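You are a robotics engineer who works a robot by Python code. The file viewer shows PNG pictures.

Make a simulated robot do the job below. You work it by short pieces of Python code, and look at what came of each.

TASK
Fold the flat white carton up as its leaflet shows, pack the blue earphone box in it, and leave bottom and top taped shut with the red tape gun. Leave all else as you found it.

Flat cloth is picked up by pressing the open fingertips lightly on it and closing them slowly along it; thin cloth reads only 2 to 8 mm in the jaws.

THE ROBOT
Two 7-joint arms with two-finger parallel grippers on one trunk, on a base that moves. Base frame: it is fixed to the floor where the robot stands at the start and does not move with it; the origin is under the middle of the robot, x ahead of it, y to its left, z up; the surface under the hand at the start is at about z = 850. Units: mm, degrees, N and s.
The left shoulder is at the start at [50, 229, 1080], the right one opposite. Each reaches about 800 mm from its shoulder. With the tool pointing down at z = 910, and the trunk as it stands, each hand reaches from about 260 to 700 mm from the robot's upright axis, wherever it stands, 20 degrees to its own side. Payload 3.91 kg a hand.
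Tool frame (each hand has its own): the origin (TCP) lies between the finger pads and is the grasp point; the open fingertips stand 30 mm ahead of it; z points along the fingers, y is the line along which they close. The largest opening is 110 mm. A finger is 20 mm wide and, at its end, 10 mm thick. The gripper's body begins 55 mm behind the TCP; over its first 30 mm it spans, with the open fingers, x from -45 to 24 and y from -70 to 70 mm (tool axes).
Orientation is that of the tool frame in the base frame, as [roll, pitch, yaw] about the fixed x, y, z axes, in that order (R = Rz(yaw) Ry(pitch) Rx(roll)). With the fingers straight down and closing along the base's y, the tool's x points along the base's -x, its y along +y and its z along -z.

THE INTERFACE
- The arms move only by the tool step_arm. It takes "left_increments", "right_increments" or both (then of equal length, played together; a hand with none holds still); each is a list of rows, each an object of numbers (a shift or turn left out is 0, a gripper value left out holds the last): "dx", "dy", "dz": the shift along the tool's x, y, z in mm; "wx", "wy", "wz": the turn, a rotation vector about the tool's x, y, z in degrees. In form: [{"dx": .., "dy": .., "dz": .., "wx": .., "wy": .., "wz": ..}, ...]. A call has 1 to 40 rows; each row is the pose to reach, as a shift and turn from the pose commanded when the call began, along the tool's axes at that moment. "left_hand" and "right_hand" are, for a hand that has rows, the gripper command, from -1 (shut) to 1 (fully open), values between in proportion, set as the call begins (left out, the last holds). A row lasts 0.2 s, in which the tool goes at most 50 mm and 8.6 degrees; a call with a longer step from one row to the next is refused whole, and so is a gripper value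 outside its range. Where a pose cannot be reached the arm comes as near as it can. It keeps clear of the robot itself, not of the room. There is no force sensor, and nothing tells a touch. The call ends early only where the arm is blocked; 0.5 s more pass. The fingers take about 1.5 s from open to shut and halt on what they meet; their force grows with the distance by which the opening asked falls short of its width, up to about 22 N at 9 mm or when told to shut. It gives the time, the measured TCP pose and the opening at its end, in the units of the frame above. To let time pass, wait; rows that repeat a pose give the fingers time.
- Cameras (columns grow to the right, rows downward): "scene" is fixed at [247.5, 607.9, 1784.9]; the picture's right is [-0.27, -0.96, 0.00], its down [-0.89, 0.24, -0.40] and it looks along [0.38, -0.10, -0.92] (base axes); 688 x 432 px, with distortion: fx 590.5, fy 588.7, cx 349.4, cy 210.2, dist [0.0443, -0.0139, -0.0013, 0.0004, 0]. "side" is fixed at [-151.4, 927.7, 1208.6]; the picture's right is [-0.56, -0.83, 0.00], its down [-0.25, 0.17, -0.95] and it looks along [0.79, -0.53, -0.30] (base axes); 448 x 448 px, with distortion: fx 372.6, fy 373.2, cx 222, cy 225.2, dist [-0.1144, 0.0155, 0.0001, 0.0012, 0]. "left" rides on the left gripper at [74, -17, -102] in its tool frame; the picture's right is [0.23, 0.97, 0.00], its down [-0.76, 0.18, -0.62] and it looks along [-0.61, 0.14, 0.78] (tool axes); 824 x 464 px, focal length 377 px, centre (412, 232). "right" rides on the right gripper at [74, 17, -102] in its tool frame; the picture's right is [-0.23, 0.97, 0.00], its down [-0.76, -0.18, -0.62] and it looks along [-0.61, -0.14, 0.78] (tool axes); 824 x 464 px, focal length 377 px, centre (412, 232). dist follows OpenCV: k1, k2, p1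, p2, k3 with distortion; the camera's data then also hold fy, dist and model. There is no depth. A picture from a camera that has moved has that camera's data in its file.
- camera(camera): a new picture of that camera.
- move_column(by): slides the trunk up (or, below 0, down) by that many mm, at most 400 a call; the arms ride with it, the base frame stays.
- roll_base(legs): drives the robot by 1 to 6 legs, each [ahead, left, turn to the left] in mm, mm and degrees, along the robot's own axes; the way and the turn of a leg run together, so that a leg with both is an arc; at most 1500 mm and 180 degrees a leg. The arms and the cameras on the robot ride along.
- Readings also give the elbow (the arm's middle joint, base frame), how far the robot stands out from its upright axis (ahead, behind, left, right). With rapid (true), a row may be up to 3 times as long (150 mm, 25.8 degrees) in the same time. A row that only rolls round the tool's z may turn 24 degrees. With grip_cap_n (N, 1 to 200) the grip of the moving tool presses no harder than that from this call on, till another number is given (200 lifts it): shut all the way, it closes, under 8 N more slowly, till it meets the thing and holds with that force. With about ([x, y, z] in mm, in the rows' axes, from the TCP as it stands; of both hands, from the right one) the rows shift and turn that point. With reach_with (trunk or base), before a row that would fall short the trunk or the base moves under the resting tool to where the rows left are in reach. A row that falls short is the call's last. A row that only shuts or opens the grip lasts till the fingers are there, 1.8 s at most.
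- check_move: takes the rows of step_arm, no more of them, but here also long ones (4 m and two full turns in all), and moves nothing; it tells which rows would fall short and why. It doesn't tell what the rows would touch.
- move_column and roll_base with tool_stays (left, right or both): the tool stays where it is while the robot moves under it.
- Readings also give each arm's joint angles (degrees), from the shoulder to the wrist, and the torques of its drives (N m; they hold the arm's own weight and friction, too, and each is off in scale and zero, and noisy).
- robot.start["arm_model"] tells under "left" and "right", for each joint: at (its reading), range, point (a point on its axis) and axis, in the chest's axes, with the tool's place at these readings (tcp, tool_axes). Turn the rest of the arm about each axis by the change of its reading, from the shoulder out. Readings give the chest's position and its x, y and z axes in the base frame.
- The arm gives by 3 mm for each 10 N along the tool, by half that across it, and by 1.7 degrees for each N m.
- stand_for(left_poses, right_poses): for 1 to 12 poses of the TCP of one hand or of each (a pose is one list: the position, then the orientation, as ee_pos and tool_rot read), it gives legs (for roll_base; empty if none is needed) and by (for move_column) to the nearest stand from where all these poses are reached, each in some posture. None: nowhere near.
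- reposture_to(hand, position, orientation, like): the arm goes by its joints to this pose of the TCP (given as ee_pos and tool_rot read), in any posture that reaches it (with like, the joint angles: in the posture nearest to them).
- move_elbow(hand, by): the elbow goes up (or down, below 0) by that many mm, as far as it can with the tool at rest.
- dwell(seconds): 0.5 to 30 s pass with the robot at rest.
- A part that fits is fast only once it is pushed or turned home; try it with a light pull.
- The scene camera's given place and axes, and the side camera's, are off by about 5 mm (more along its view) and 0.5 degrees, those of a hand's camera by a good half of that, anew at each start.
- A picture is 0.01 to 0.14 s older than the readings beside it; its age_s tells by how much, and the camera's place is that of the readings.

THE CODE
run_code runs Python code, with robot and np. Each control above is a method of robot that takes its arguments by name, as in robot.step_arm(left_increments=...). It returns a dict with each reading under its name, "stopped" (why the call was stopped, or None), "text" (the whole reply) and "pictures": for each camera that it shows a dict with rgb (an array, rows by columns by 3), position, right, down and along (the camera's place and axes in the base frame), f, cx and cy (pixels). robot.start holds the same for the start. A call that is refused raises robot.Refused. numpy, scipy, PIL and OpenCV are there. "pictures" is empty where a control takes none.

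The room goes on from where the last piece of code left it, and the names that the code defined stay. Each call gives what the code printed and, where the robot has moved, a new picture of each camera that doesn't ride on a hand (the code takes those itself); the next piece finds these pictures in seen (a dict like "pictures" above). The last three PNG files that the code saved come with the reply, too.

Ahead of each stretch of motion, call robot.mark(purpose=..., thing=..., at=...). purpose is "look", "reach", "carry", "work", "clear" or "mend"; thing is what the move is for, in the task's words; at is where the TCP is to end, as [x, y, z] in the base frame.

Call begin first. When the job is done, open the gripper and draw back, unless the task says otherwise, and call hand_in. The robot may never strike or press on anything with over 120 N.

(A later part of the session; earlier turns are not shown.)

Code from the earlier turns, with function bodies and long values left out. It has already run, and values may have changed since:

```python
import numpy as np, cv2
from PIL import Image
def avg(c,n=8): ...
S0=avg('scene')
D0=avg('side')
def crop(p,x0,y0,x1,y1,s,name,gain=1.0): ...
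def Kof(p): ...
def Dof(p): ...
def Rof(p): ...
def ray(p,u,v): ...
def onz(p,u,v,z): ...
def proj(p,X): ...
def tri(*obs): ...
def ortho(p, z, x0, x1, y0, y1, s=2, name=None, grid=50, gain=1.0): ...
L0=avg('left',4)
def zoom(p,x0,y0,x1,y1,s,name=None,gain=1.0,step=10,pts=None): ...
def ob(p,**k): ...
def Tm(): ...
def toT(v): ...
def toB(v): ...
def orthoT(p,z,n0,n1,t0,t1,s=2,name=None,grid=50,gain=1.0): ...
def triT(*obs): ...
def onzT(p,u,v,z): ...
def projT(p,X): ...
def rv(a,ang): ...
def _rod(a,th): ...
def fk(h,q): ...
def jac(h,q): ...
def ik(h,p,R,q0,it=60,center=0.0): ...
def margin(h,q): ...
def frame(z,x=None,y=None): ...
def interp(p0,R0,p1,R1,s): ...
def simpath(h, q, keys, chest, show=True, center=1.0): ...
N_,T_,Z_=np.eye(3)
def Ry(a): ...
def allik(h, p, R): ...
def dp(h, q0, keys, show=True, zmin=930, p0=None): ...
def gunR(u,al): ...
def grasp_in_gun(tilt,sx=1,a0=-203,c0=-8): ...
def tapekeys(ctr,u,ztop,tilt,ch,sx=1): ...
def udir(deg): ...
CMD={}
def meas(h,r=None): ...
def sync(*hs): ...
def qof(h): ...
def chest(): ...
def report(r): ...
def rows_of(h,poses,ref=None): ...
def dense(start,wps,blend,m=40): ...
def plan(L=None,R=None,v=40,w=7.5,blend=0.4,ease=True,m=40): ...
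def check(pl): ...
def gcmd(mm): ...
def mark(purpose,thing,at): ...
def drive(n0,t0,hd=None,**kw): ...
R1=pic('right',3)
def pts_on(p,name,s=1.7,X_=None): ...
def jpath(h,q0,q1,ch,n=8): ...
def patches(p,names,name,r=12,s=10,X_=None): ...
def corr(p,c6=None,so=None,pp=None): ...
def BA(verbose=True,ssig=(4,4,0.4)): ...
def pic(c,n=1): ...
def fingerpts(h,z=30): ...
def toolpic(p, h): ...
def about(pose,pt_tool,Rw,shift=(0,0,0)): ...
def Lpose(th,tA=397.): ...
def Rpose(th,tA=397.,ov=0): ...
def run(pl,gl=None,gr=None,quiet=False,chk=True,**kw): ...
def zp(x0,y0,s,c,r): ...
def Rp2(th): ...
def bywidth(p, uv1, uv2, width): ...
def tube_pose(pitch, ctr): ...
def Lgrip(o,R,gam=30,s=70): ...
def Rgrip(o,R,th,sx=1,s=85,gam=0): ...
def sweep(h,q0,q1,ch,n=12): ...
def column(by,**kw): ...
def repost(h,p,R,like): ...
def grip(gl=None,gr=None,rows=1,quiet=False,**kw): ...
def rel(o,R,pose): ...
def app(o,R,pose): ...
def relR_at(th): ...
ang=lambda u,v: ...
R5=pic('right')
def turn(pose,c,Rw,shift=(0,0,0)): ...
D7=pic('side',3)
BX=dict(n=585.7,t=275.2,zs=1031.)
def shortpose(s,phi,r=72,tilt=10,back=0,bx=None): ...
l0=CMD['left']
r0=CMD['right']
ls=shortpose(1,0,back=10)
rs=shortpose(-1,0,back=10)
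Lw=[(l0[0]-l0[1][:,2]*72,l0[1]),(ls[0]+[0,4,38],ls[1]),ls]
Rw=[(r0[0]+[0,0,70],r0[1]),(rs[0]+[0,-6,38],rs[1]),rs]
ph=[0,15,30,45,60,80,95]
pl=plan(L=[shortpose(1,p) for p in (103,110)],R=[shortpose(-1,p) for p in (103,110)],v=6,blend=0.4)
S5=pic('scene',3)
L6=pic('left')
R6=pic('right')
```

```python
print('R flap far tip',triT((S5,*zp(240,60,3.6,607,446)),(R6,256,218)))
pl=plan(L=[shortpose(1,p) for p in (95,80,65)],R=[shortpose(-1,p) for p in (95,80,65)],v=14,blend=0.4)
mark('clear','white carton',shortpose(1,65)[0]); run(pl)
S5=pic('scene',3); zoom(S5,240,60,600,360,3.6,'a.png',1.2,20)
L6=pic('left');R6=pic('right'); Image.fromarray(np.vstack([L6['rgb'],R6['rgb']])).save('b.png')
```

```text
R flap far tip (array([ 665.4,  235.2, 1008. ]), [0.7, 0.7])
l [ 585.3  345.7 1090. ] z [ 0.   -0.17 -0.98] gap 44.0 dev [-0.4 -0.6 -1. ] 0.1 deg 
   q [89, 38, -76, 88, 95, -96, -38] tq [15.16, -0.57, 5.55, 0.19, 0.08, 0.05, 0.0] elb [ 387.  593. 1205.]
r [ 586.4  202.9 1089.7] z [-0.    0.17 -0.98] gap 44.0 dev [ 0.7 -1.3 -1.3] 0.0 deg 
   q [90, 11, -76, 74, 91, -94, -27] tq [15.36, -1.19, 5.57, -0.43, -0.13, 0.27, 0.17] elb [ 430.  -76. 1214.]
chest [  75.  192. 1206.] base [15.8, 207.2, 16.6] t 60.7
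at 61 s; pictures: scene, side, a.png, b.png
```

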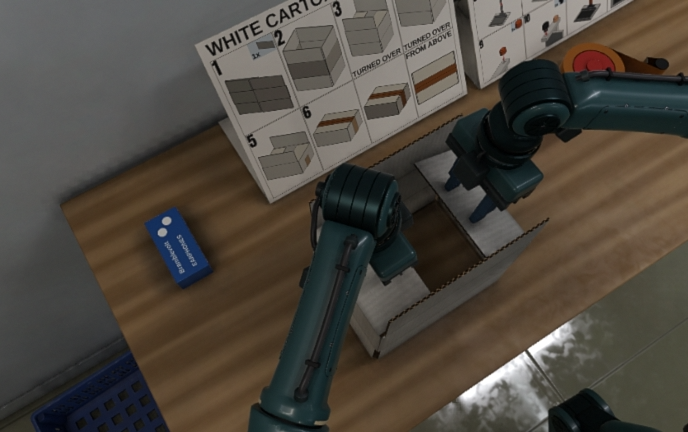

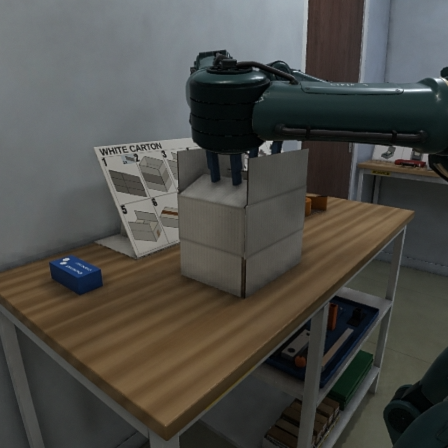

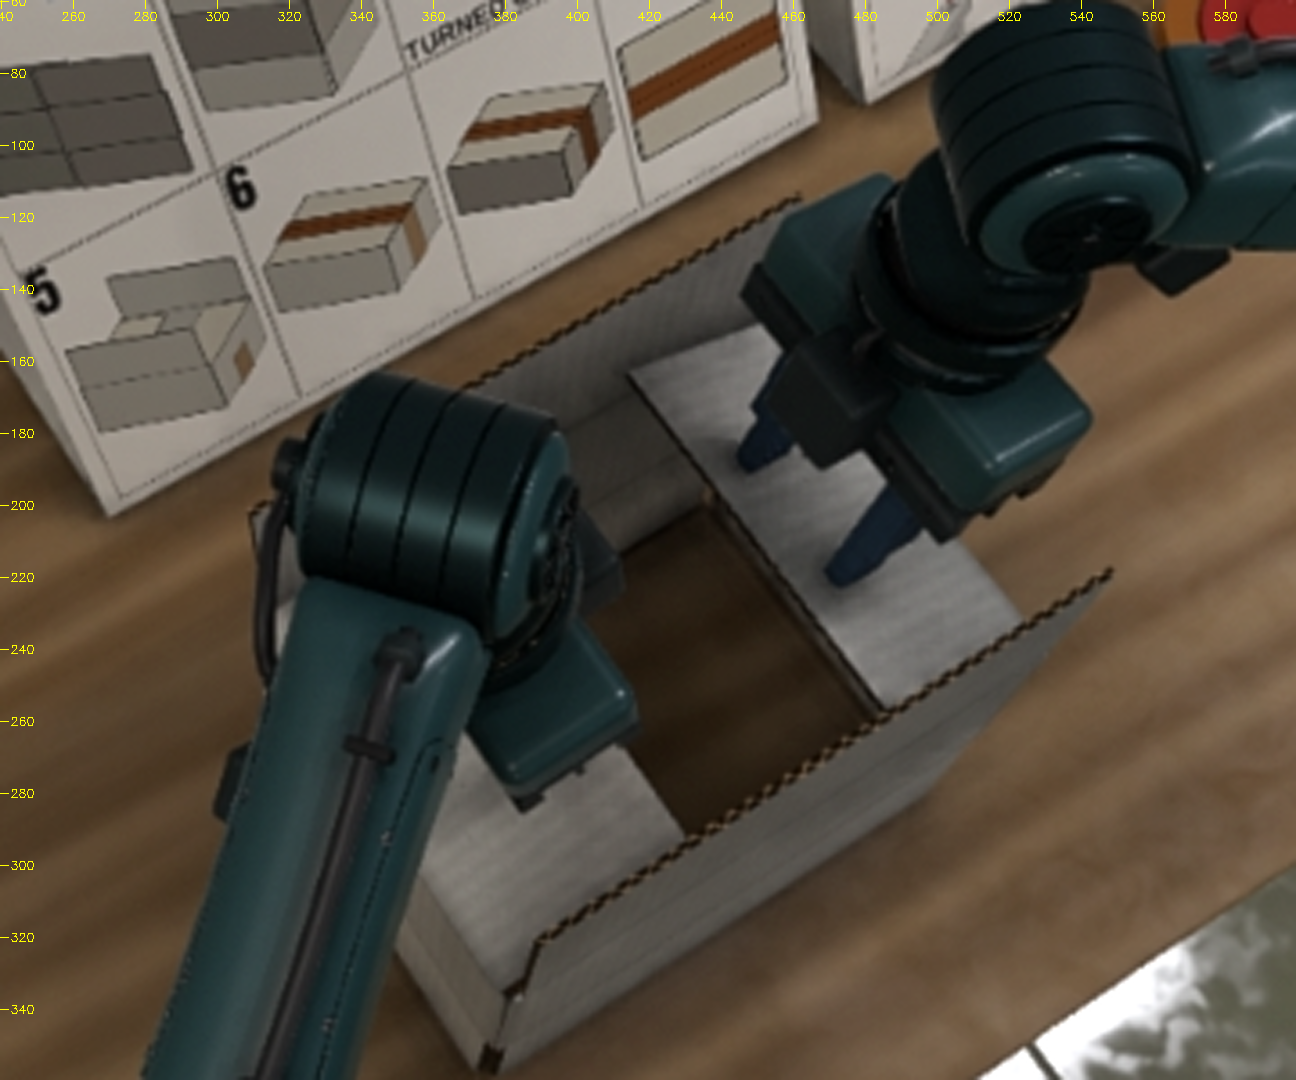

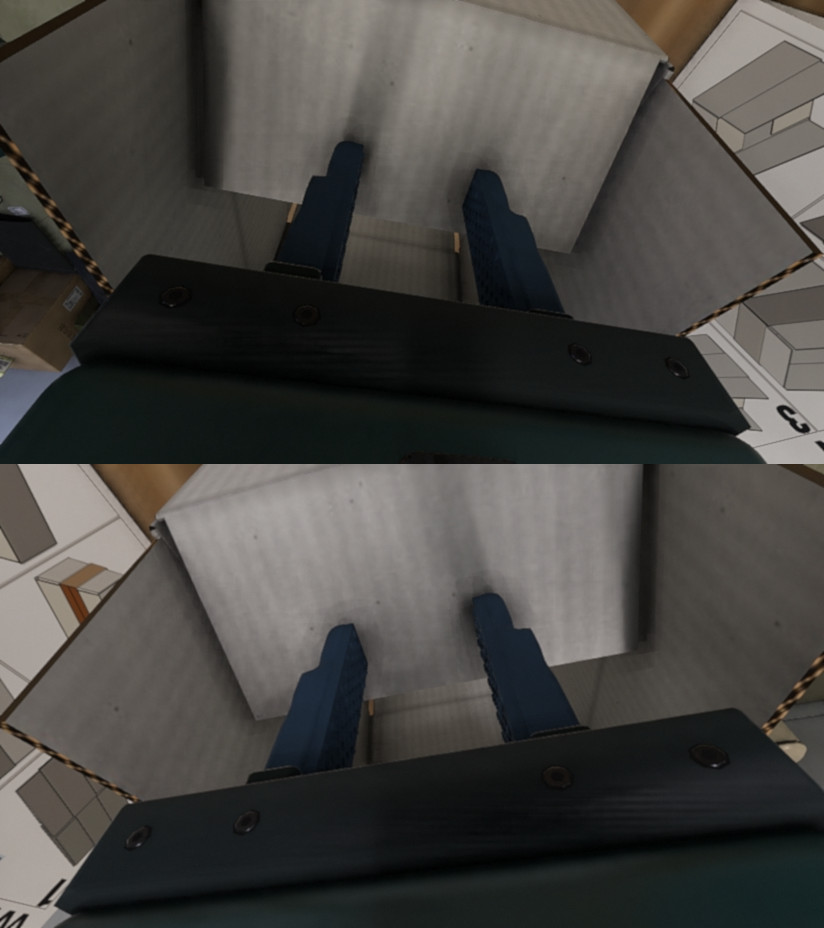

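```python
ph=(80,95,110,122,133)
pl=plan(L=[shortpose(1,p) for p in ph],R=[shortpose(-1,p) for p in ph],v=16,blend=0.4)
mark('work','white carton',shortpose(1,146)[0]); r=run(pl)
dz=[meas(h)[0][2]-CMD[h][0][2] for h in CMD]
if max(dz)<5:
    ph=(140,147)
    run(plan(L=[shortpose(1,p) for p in ph],R=[shortpose(-1,p) for p in ph],v=7,blend=0.4))
S5=pic('scene',3); zoom(S5,240,60,600,360,3.6,'a.png',1.2,20)
L6=pic('left');R6=pic('right'); Image.fromarray(np.vstack([L6['rgb'],R6['rgb']])).save('b.png')
```

```text
l [ 584.8  348.  1029.3] z [ 0.   -0.18 -0.98] gap 44.0 dev [-0.9 -2.5  1.3] 0.2 deg 
   q [84, 40, -79, 90, 92, -89, -39] tq [13.17, 1.72, 4.81, 0.08, -0.26, -0.19, -0.03] elb [ 381.  602. 1182.]
r [ 584.1  203.3 1027.9] z [-0.    0.18 -0.98] gap 43.8 dev [-1.6  3.4 -0.1] 0.2 deg 
   q [86, 12, -81, 76, 88, -88, -27] tq [13.57, 0.98, 5.03, -0.22, -0.39, -0.25, 0.12] elb [ 428.  -87. 1181.]
chest [  74.1  189.9 1202.6] base [15.8, 207.2, 16.6] t 62.4
l [ 585.7  358.1 1020.5] z [ 0.   -0.18 -0.98] gap 44.0 dev [-0.  -1.6  1.2] 0.1 deg 
   q [83, 41, -79, 90, 92, -88, -40] tq [12.99, 1.62, 5.03, -0.03, -0.32, -0.2, -0.03] elb [ 374.  603. 1177.]
r [ 584.6  192.5 1019.7] z [-0.    0.18 -0.98] gap 43.8 dev [-1.1  1.9  0.4] 0.2 deg 
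   q [84, 14, -81, 77, 88, -87, -28] tq [13.9, 0.42, 5.53, -0.57, -0.34, -0.28, 0.16] elb [ 428.  -96. 1175.]
chest [  74.2  190.  1202.6] base [15.8, 207.2, 16.6] t 63.7
at 64 s; pictures: scene, side, a.png, b.png
```

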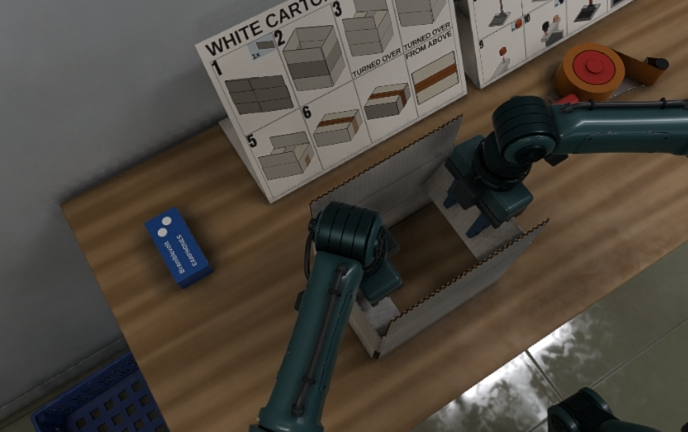

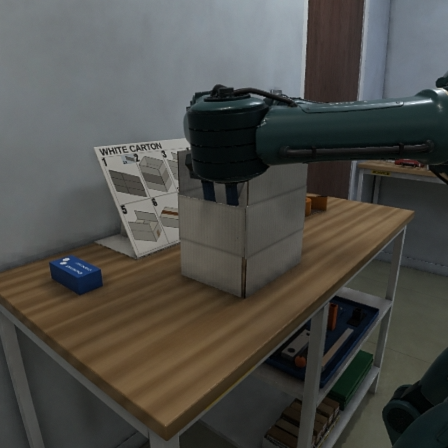

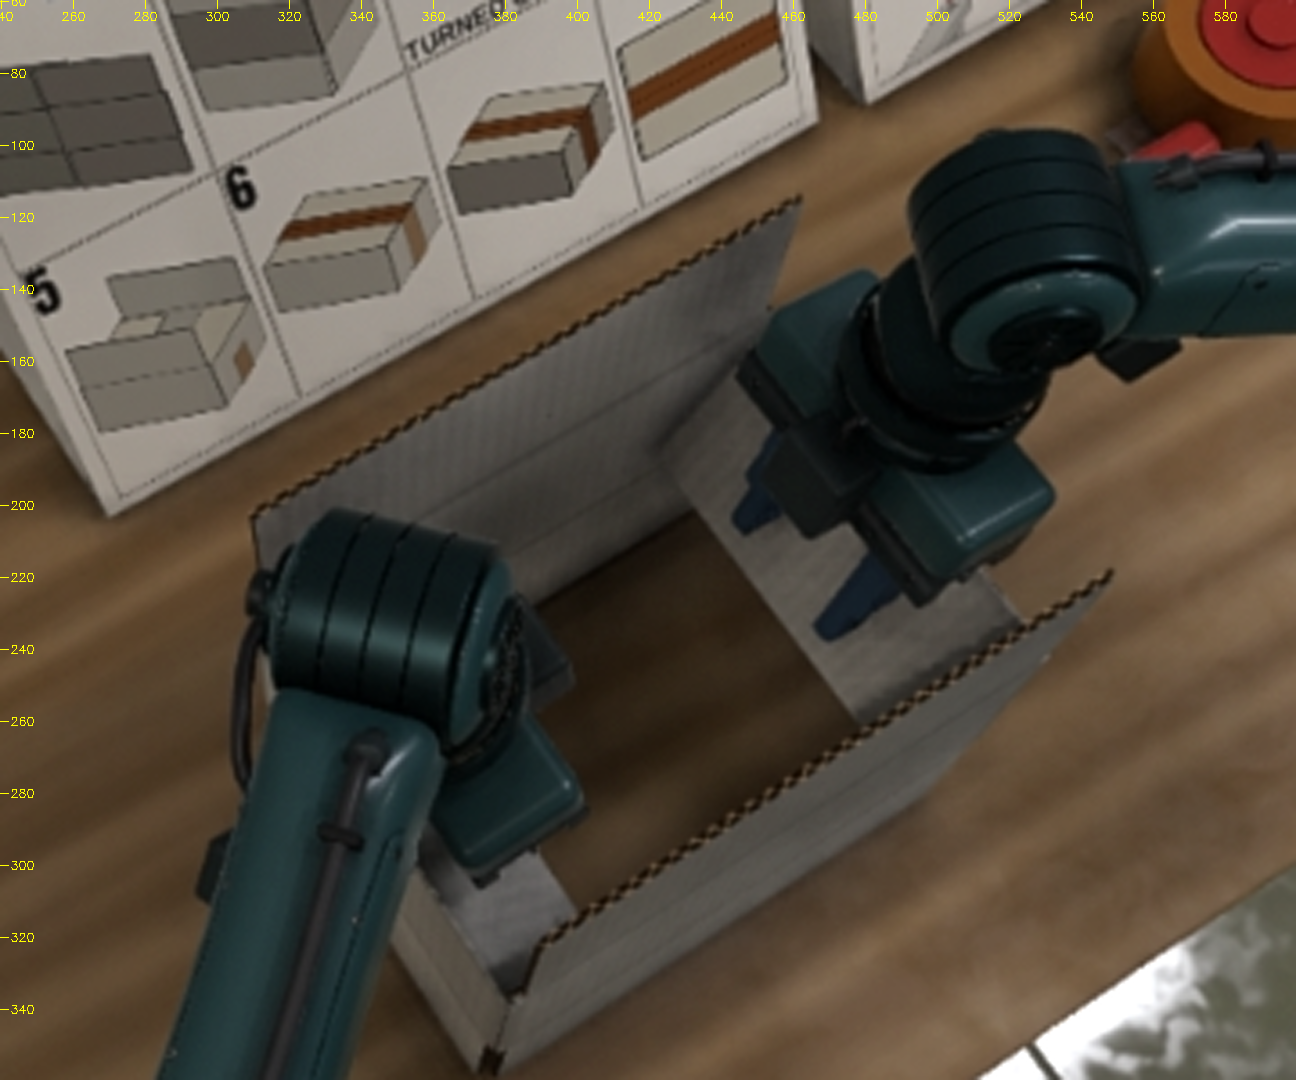

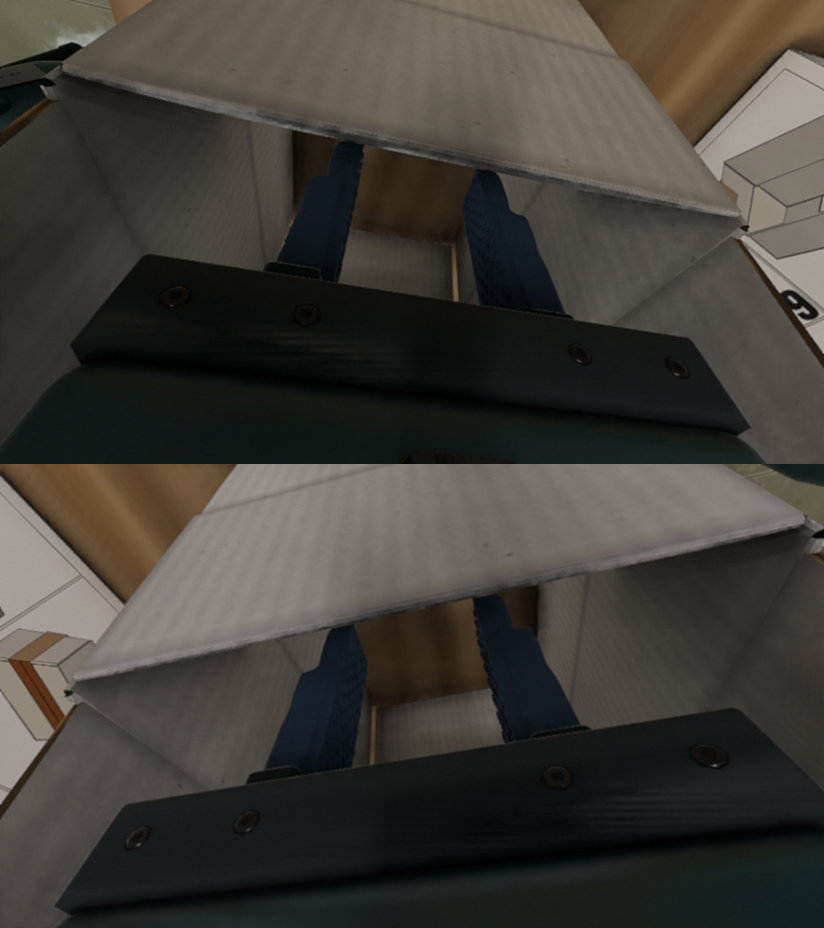

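```python
ph=(130,112,95,80,60)
pl=plan(L=[shortpose(1,p) for p in ph],R=[shortpose(-1,p) for p in ph],v=22,blend=0.4)
mark('clear','white carton',shortpose(1,60)[0]); run(pl)
S5=pic('scene',3); zoom(S5,240,60,600,360,3.6,'a.png',1.2,20)
L6=pic('left');R6=pic('right'); Image.fromarray(np.vstack([L6['rgb'],R6['rgb']])).save('b.png')
```

```text
l [ 585.9  348.9 1095.2] z [ 0.   -0.17 -0.98] gap 44.0 dev [ 0.2 -0.6 -1.2] 0.1 deg 
   q [90, 38, -76, 88, 96, -96, -38] tq [14.61, -0.01, 5.85, 0.57, 0.01, 0.07, 0.05] elb [ 386.  593. 1210.]
r [ 585.3  201.8 1097.4] z [-0.    0.17 -0.99] gap 43.8 dev [-0.4  0.8  1. ] 0.2 deg 
   q [91, 11, -76, 73, 92, -95, -27] tq [15.16, -0.69, 6.25, -0.4, -0.09, 0.21, 0.22] elb [ 431.  -78. 1215.]
chest [  75.7  191.5 1205.7] base [15.8, 207.3, 16.6] t 65.5
at 66 s; pictures: scene, side, a.png, b.png
```

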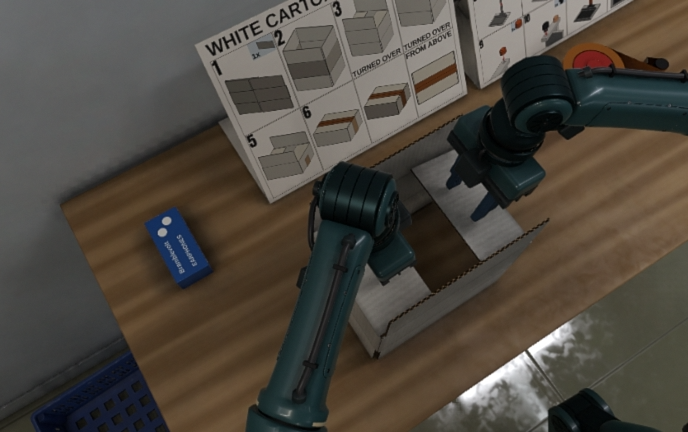

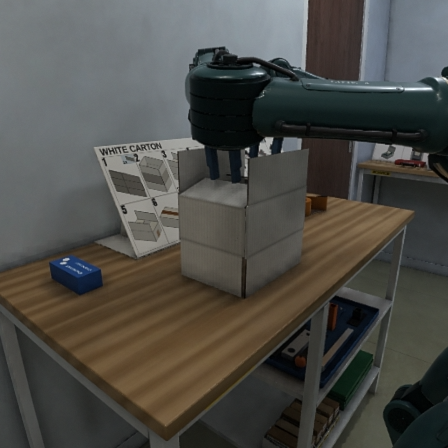

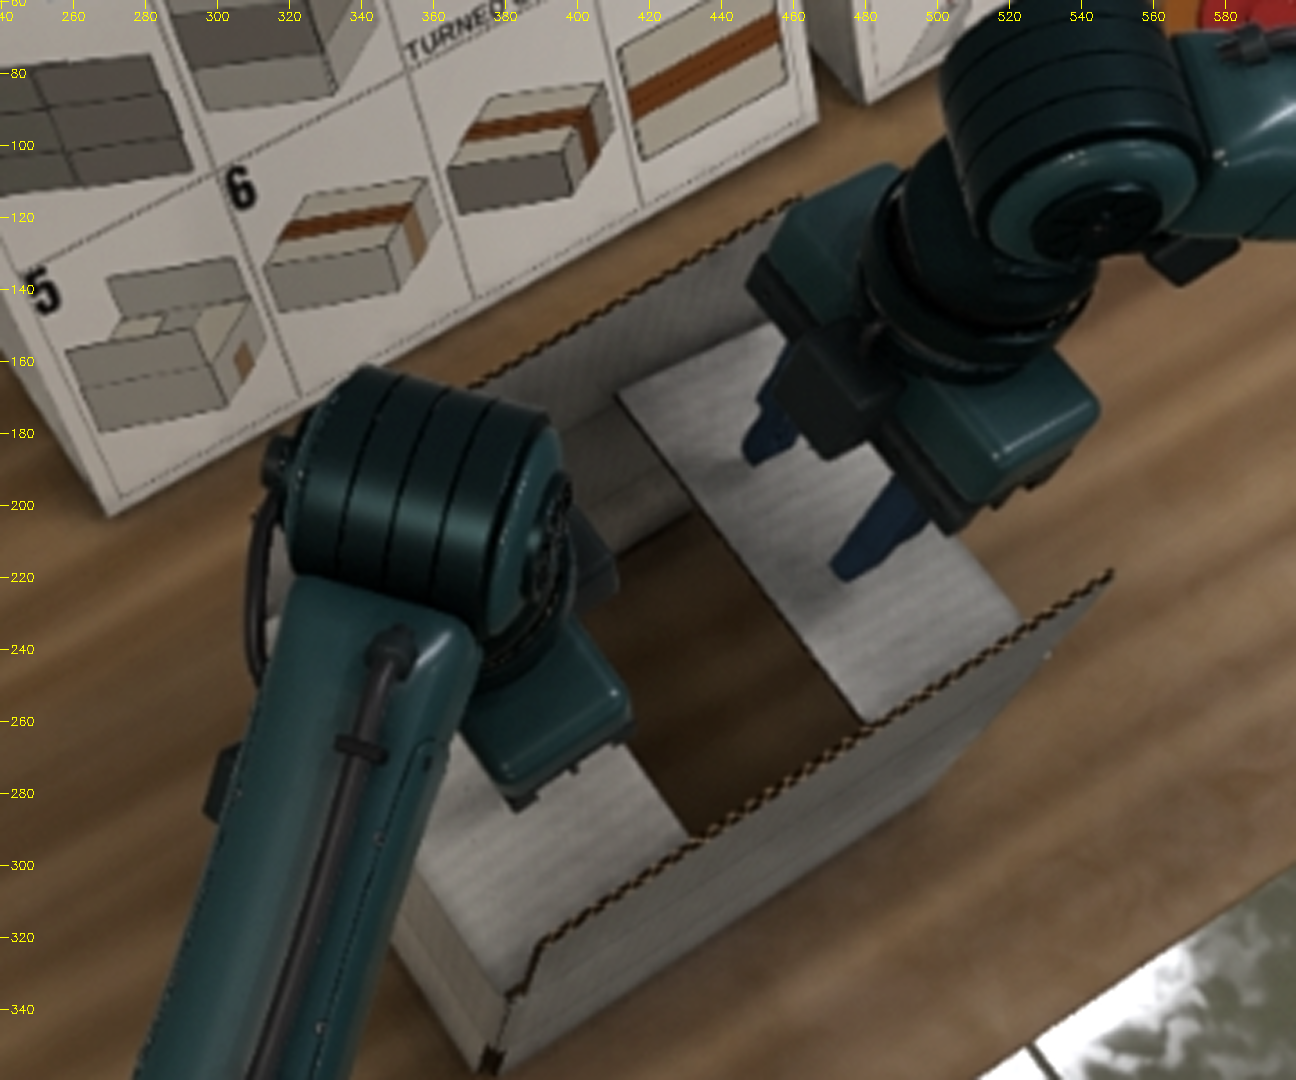

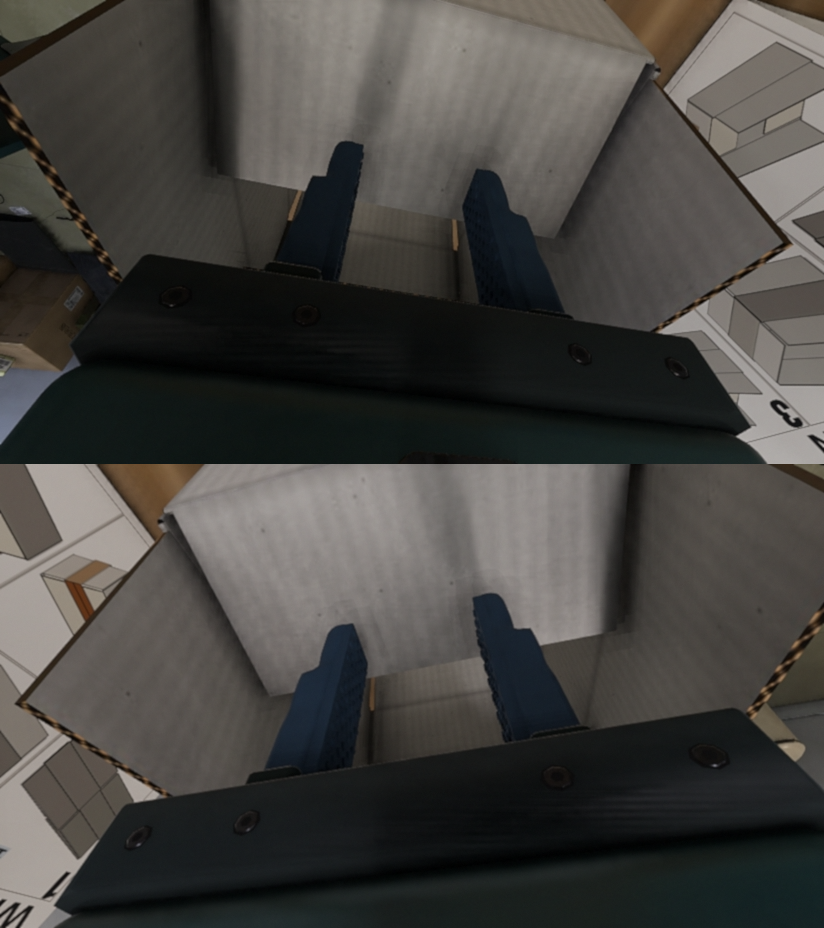

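```python
t_,e_=triT((S5,*zp(240,60,3.6,617,394)),(R6,268,232)); print('R flap far tip',t_,e_,'angle above level',np.degrees(np.arctan2(t_[2]-1033,t_[1]-155)))
def onn(p,u,v,n):
    o,d=ray(corr(p),u,v); o=toT(o);d=toT(d); return (o+d*(n-o[0])/d[0]).round(1)
def ont(p,u,v,t):
    o,d=ray(corr(p),u,v); o=toT(o);d=toT(d); return (o+d*(t-o[1])/d[1]).round(1)
print(onn(L6,221,175,505),onn(L6,557,238,666),onn(L6,650,62,666.5),onn(R6,172,51,666.5),onn(R6,268,232,666))
```

```text
R flap far tip [ 665.4  236.6 1056. ] [0.5, 0.5] angle above level 15.741166832412013
[ 505.   316.4 1058.9] [ 666.   313.6 1056.2] [ 666.5  394.6 1033.4] [ 666.5  157.4 1034. ] [ 666.   236.7 1056. ]
at 66 s; pictures: none, as the robot has not moved
```

```python
def sp2(s,phi,bx=None):
    return shortpose(s,phi,r=74,tilt=float(np.interp(phi,[110,160],[10,0])),bx=bx)
ph=(78,95,112,128,143,156)
pl=plan(L=[sp2(1,p) for p in ph],R=[sp2(-1,p) for p in ph],v=20,blend=0.4)
mark('work','white carton',sp2(1,170)[0]); r=run(pl)
dv=[np.linalg.norm(meas(h)[0]-CMD[h][0]) for h in CMD]
if max(dv)<4.5:
    ph=(164,171)
    run(plan(L=[sp2(1,p) for p in ph],R=[sp2(-1,p) for p in ph],v=8,blend=0.4))
S5=pic('scene',3); zoom(S5,240,60,600,360,3.6,'a.png',1.2,20)
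```

```text
l [ 584.4  360.1 1012.2] z [ 0.   -0.02 -1.  ] gap 44.0 dev [-1.3 -0.8  0.2] 0.3 deg 
   q [85, 37, -83, 90, 87, -93, -38] tq [13.33, 0.9, 5.01, 0.33, -0.42, -0.21, -0.02] elb [ 384.  588. 1184.]
r [ 586.9  191.5 1011.1] z [ 0.    0.02 -1.  ] gap 43.8 dev [ 1.2  2.  -0.9] 0.3 deg 
   q [86, 9, -85, 73, 86, -92, -27] tq [14.39, 0.68, 5.12, -0.28, -0.49, -0.37, 0.17] elb [ 431.  -71. 1187.]
chest [  74.7  191.  1204.3] base [15.8, 207.3, 16.6] t 67.4
l [ 585.   373.3 1007.6] z [ 0. -0. -1.] gap 44.0 dev [-0.7 -0.5  0.5] 0.3 deg 
   q [85, 39, -84, 90, 86, -93, -39] tq [14.93, 1.27, 5.31, 0.06, -0.34, -0.38, -0.09] elb [ 384.  596. 1184.]
r [ 585.9  178.5 1006.4] z [-0.    0.01 -1.  ] gap 43.8 dev [ 0.2  1.9 -0.7] 0.4 deg 
   q [86, 11, -85, 74, 86, -93, -27] tq [14.1, 0.75, 5.6, -0.97, -0.45, -0.49, 0.15] elb [ 432.  -77. 1183.]
chest [  74.8  191.  1204.3] base [15.8, 207.2, 16.6] t 68.5
at 69 s; pictures: scene, side, a.png
```

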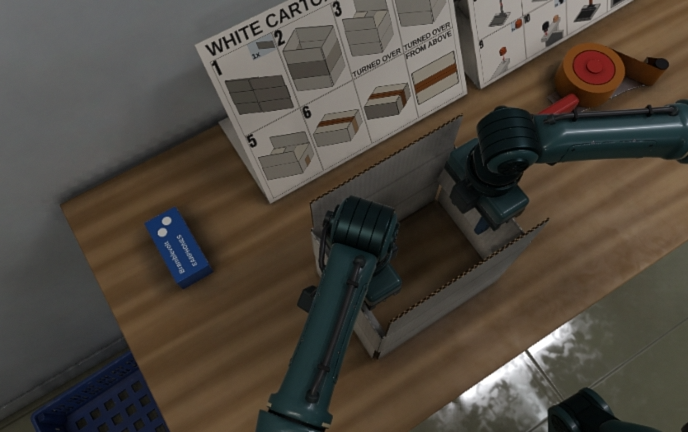

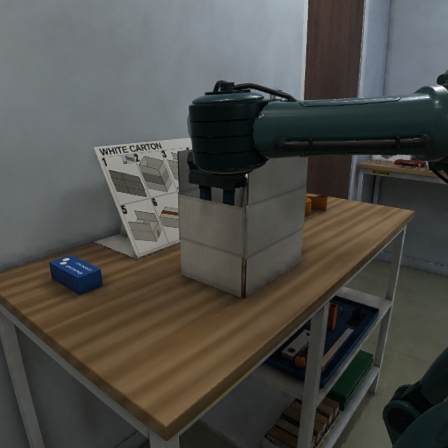

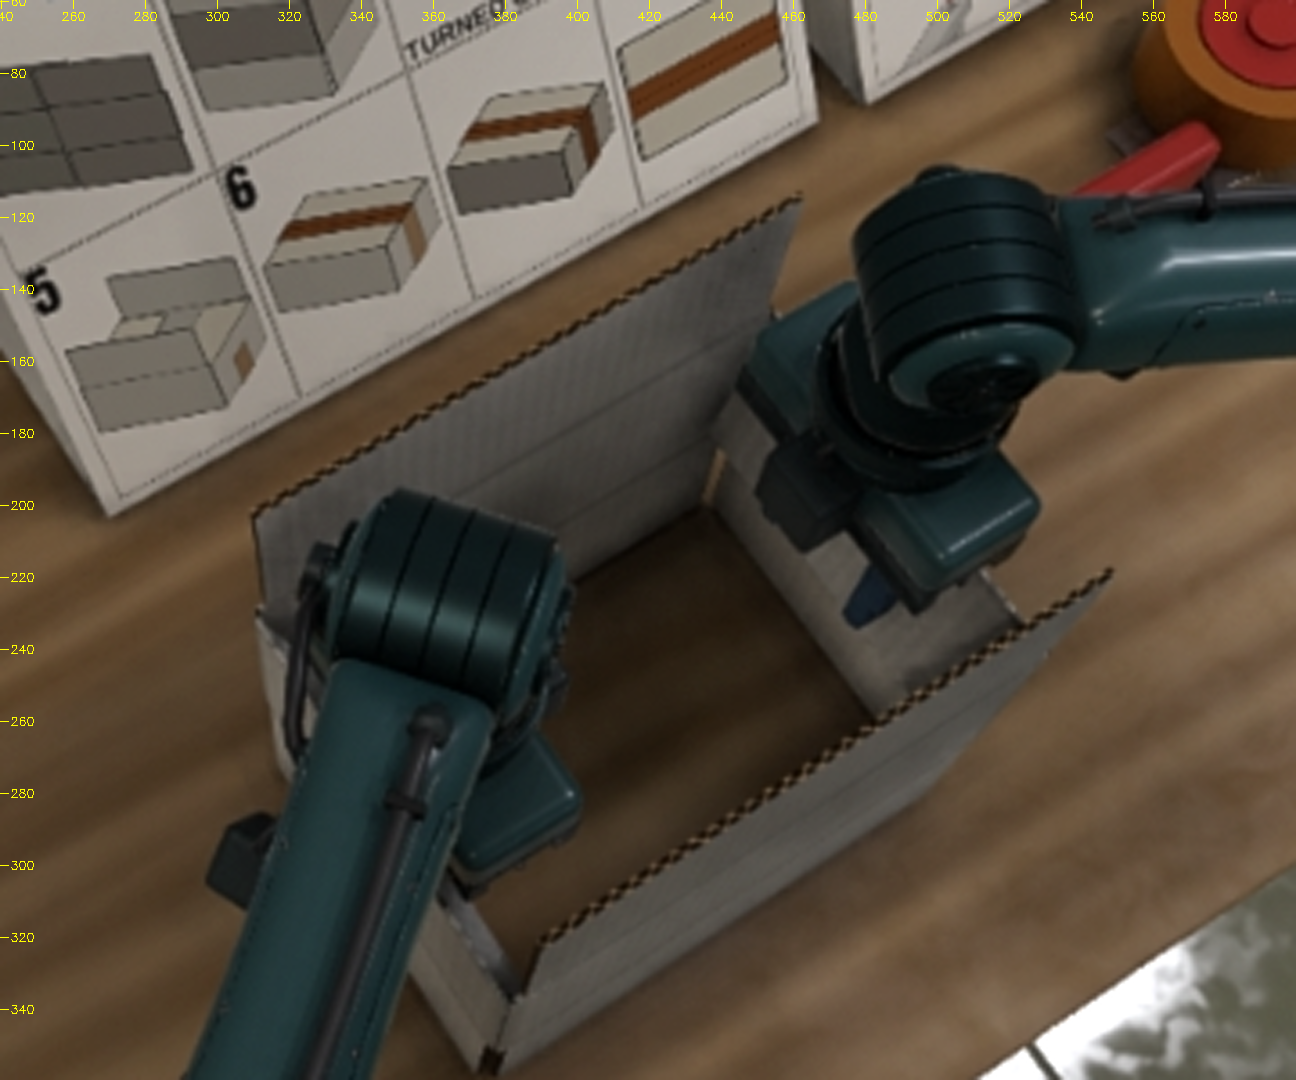

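```python
BX['zl']=1035.
def longpose(s,phi,r=66,back=0,bx=None,tilt=35,stag=16):
    # s=+1: left hand on the far flap; s=-1: right hand on the near flap
    bx=bx or BX; out=s*N_; R=rv(N_,-s*tilt)@frame(-Z_,x=s*T_); a=np.radians(phi)
    H=np.array([bx['n']+s*85.3,bx['t']+s*stag,bx['zl']-1]); e=-out*np.sin(a)+Z_*np.cos(a); nr=out*np.cos(a)+Z_*np.sin(a)
    return H+r*e+(3+back)*nr+10*out+5.7*Z_-30*R[:,2],R
ph=(156,140,120,100,80)
def up(s):
    ls=longpose(s,0,back=12); a=sp2(s,80)
    return [(a[0]+[0,s*8,82],rv(N_,-s*8)@a[1]),(ls[0]+[0,s*10,48],ls[1]),ls]
pl=plan(L=[sp2(1,p) for p in ph]+up(1),R=[sp2(-1,p) for p in ph]+up(-1),v=28,blend=[.4]*5+[.2,.25])
n1=next(i for i,(p,R) in enumerate(pl['left']) if p[2]>1085)+1
mark('reach','white carton',longpose(1,0,back=12)[0])
check(pl)
run({h:o[:n1] for h,o in pl.items()},quiet=True); run({h:o[n1:] for h,o in pl.items()},gl=0,gr=0)
S5=pic('scene',3); zoom(S5,240,60,600,360,3.6,'a.png',1.2,20)
L6=pic('left');R6=pic('right'); Image.fromarray(np.vstack([L6['rgb'],R6['rgb']])).save('b.png')
```

```text
check (13 rows): every row is in reach
l [ 695.2  308.5 1129.9] z [-0.   -0.57 -0.82] gap 0.0 dev [-0.8  0.1 -0.4] 0.1 deg 
   q [89, 22, -67, 48, 106, -90, -61] tq [18.33, -0.34, 4.28, 1.4, 0.25, 0.21, 0.05] elb [ 423.  519. 1208.]
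r [ 478.4  243.5 1130.8] z [ 0.    0.57 -0.82] gap 0.0 dev [3.  1.5 0.5] 0.3 deg 
   q [83, 22, -67, 105, 94, -77, -8] tq [12.86, -0.96, 6.05, -0.94, -0.05, 0.62, 0.24] elb [ 415. -139. 1178.]
chest [  75.2  190.9 1201.7] base [15.8, 207.2, 16.6] t 72.2
at 72 s; pictures: scene, side, a.png, b.png
```

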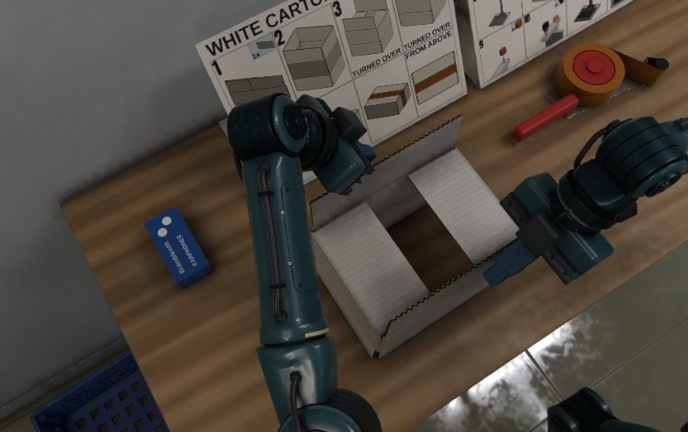

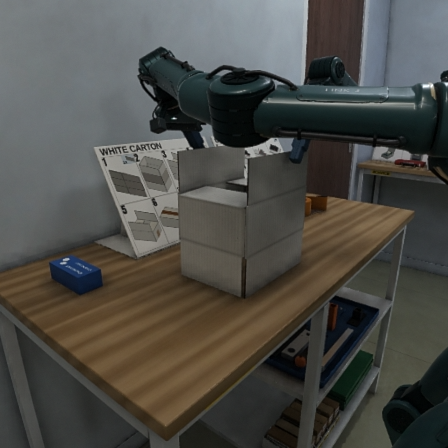

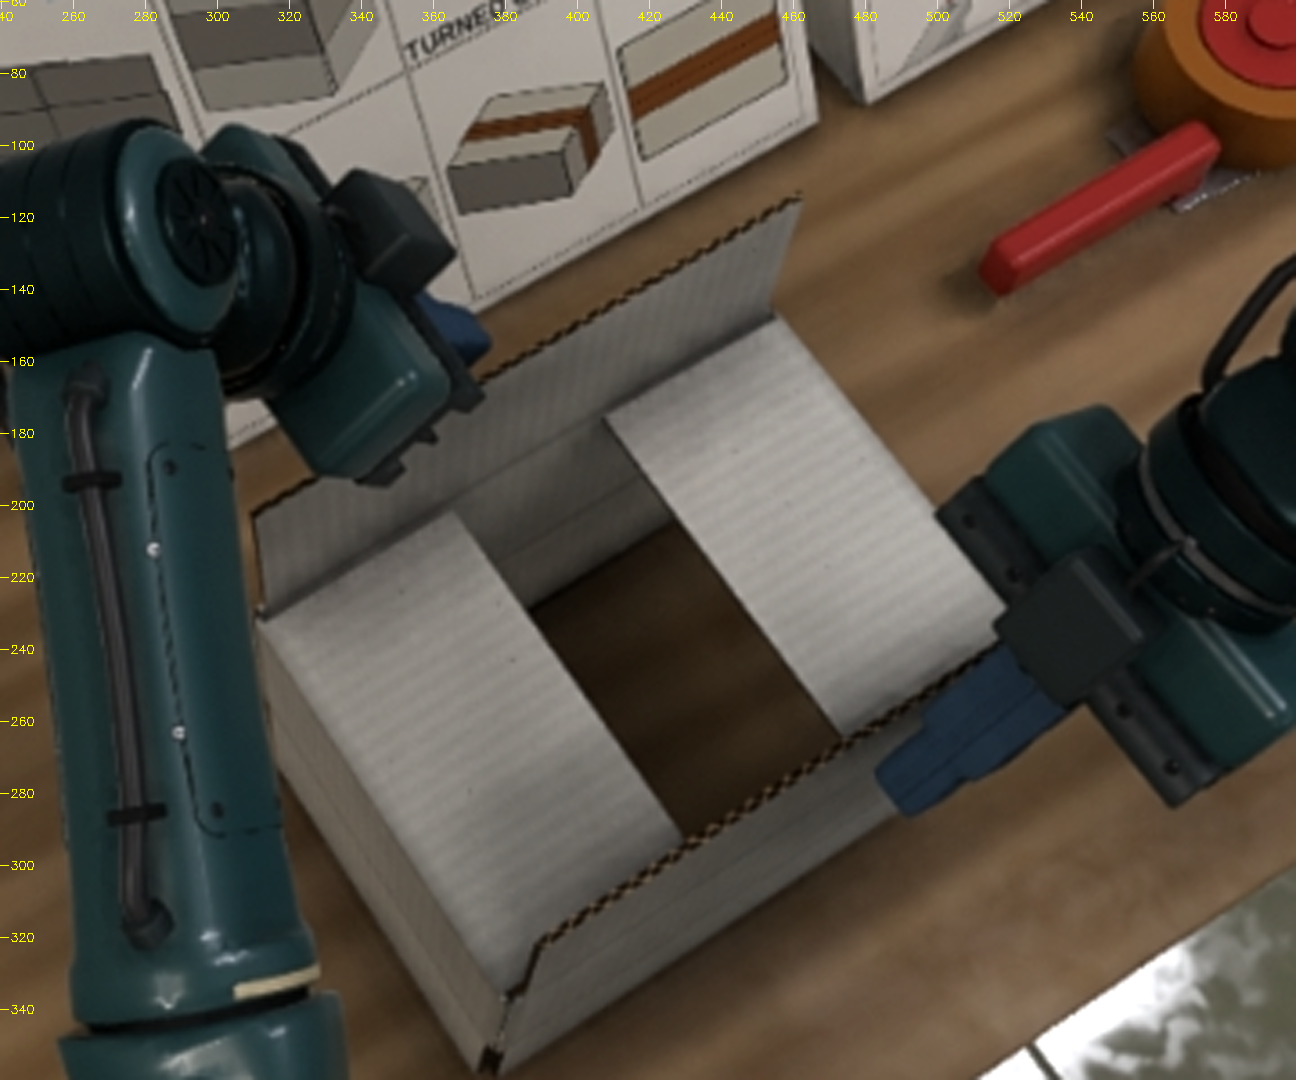

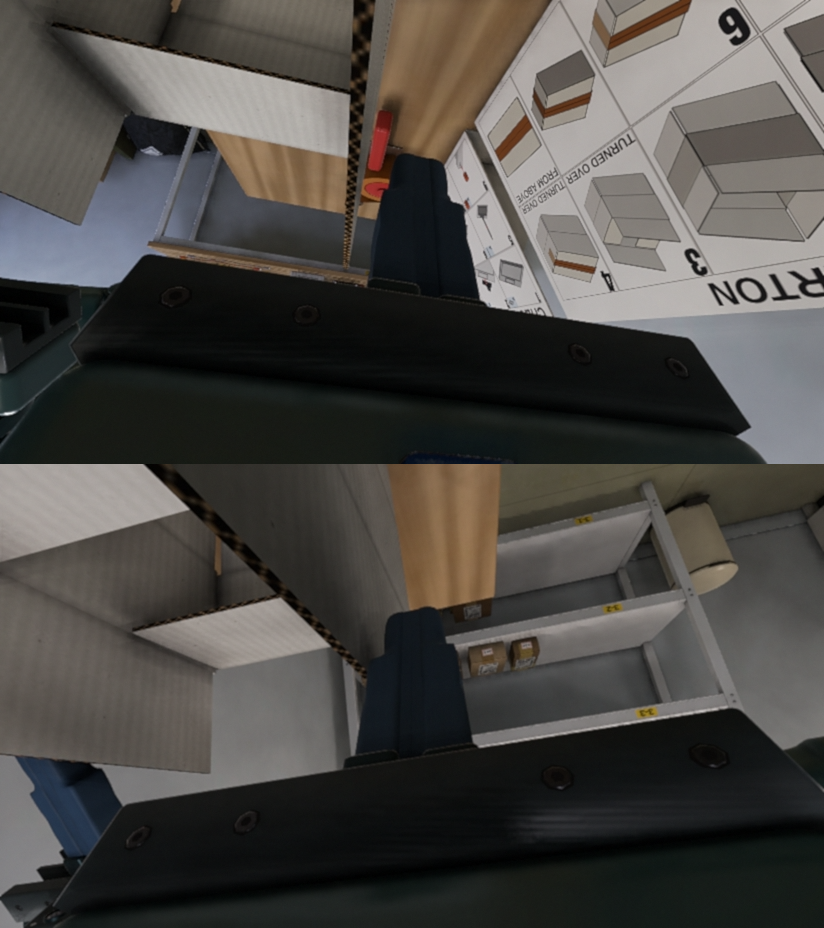

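```python
ph=[0,15,30,45,60,75,86,93]
pl=plan(L=[longpose(1,p) for p in ph],R=[longpose(-1,p) for p in ph],v=14,blend=0.4)
mark('work','white carton',longpose(1,93)[0]); run(pl)
S5=pic('scene',3); zoom(S5,240,60,600,360,3.6,'a.png',1.2,20)
L6=pic('left');R6=pic('right'); Image.fromarray(np.vstack([L6['rgb'],R6['rgb']])).save('b.png')
```

```text
l [ 613.6  309.  1069. ] z [ 0.01 -0.58 -0.82] gap 0.0 dev [-1.3  0.6  5.2] 0.8 deg 
   q [78, 38, -68, 82, 104, -79, -48] tq [11.81, 1.04, 3.82, 1.61, 0.13, -0.36, 0.06] elb [ 381.  594. 1158.]
r [ 554.9  243.2 1068.2] z [-0.    0.58 -0.81] gap 0.0 dev [-1.5  1.2  4.4] 0.5 deg 
   q [77, 18, -69, 88, 91, -74, -25] tq [10.21, 0.54, 2.86, -0.56, -0.81, -0.17, 0.23] elb [ 416. -120. 1142.]
chest [  74.2  190.2 1206.5] base [15.8, 207.2, 16.6] t 74.5
at 75 s; pictures: scene, side, a.png, b.png
```

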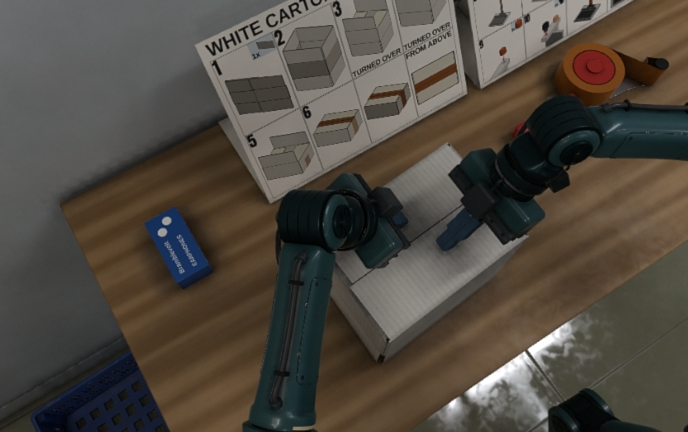

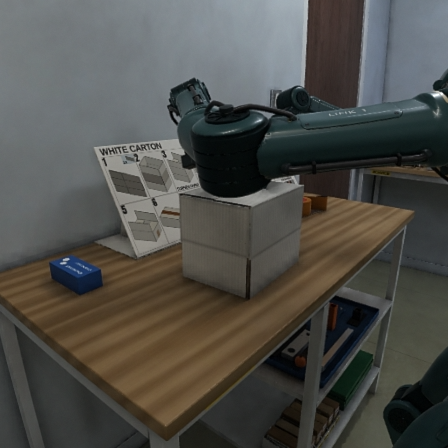

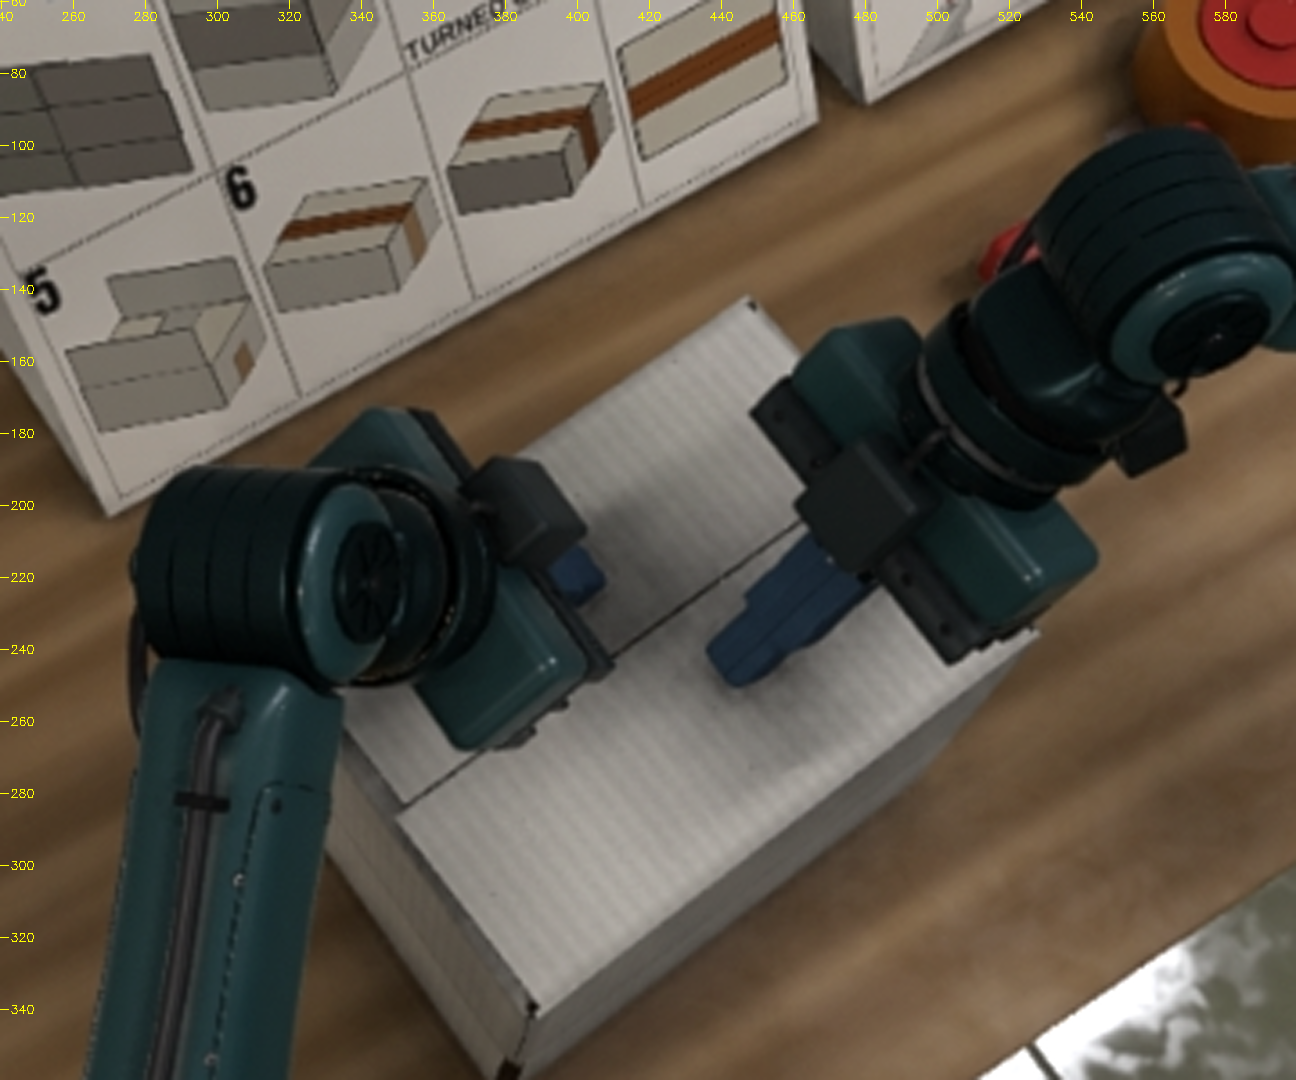

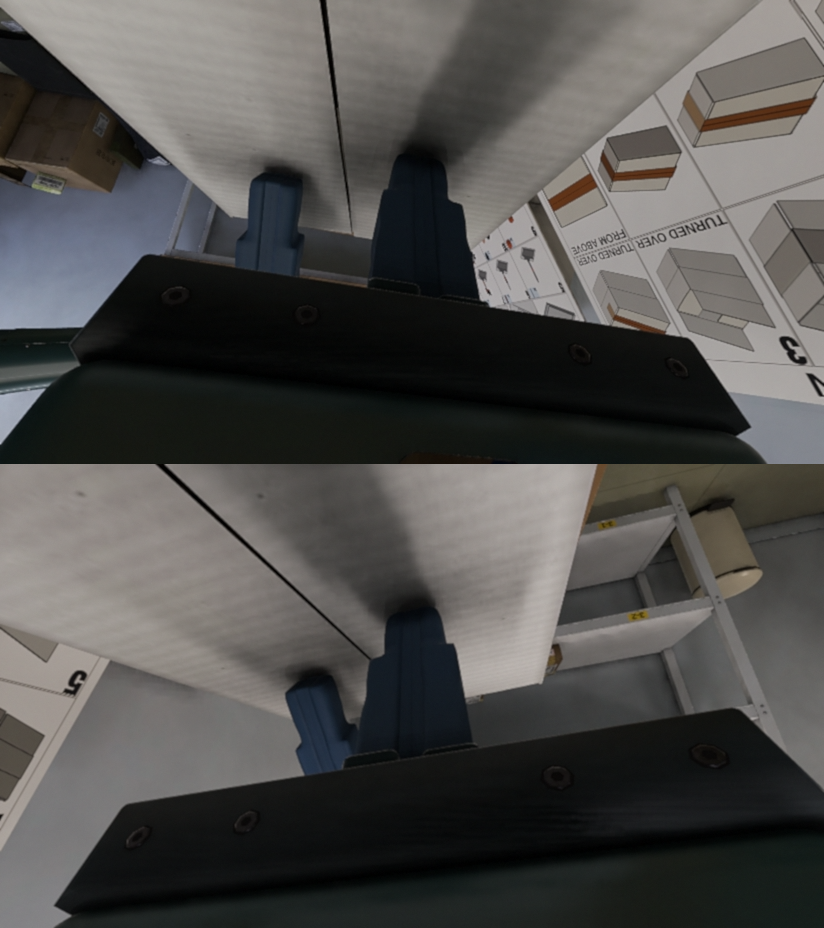

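```python
zt=1038.5
P_={k:onzT(S5,*zp(240,60,3.6,*uv),zt) for k,uv in dict(NL=(535,1016),NR=(1037,634),FR=(750,297),seamL=(400,812),seam2=(795,525)).items()}
print(P_)
d=P_['NL']-P_['NR']; print('yaw',np.degrees(np.arctan2(-d[0],d[1])),np.linalg.norm(d)); d=P_['seamL']-P_['seam2']; print('yaw',np.degrees(np.arctan2(-d[0],d[1]))); d=P_['FR']-P_['NR']; print('yaw',np.degrees(np.arctan2(d[1],d[0])),np.linalg.norm(d)); print('centre',(P_['NL']+P_['FR'])/2)
print('seam by hand cams',onzT(L6,324,2,zt),onzT(L6,345,190,zt),onzT(R6,163,2,zt),onzT(R6,370,194,zt))
# gun, once more
Sg=avg('scene',6); Sg['cam']='scene'
print('hub',triT((S0,490+735/7-.5,20+322/7-.5),(D0,85+1160/5.5-.5,125+402/5.5-.5),(L0,48,368),(R5,184/2-.25,483/2-.25)))
orthoT(Sg,892,620,800,-340,0,4,'a.png',20,1.5); orthoT(R5,892,620,800,-340,0,4,'b.png',20,1.8); orthoT(R1,900,620,800,-360,-20,4,'c.png',20,1.8)
```

```text
{'NL': array([ 488.7,  393. , 1038.5]), 'NR': array([ 505. ,  155.9, 1038.5]), 'FR': array([ 678. ,  160.8, 1038.5]), 'seamL': array([ 575.1,  393. , 1038.5]), 'seam2': array([ 588.9,  205.1, 1038.5])}
yaw 3.9327459499727793 237.65963056438508
yaw 4.2004508537963225
yaw 1.6223946842322168 173.0693791518303
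centre [ 583.35  276.9  1038.5 ]
seam by hand cams [ 577.6  357.2 1038.5] [ 584.1  247.6 1038.5] [ 590.6  179.3 1038.5] [ 581.7  290.6 1038.5]
hub (array([ 710.4, -213.4,  904.2]), [0.8, 1.8, 0.9, 1.2])
at 75 s; pictures: a.png, b.png, c.png
```

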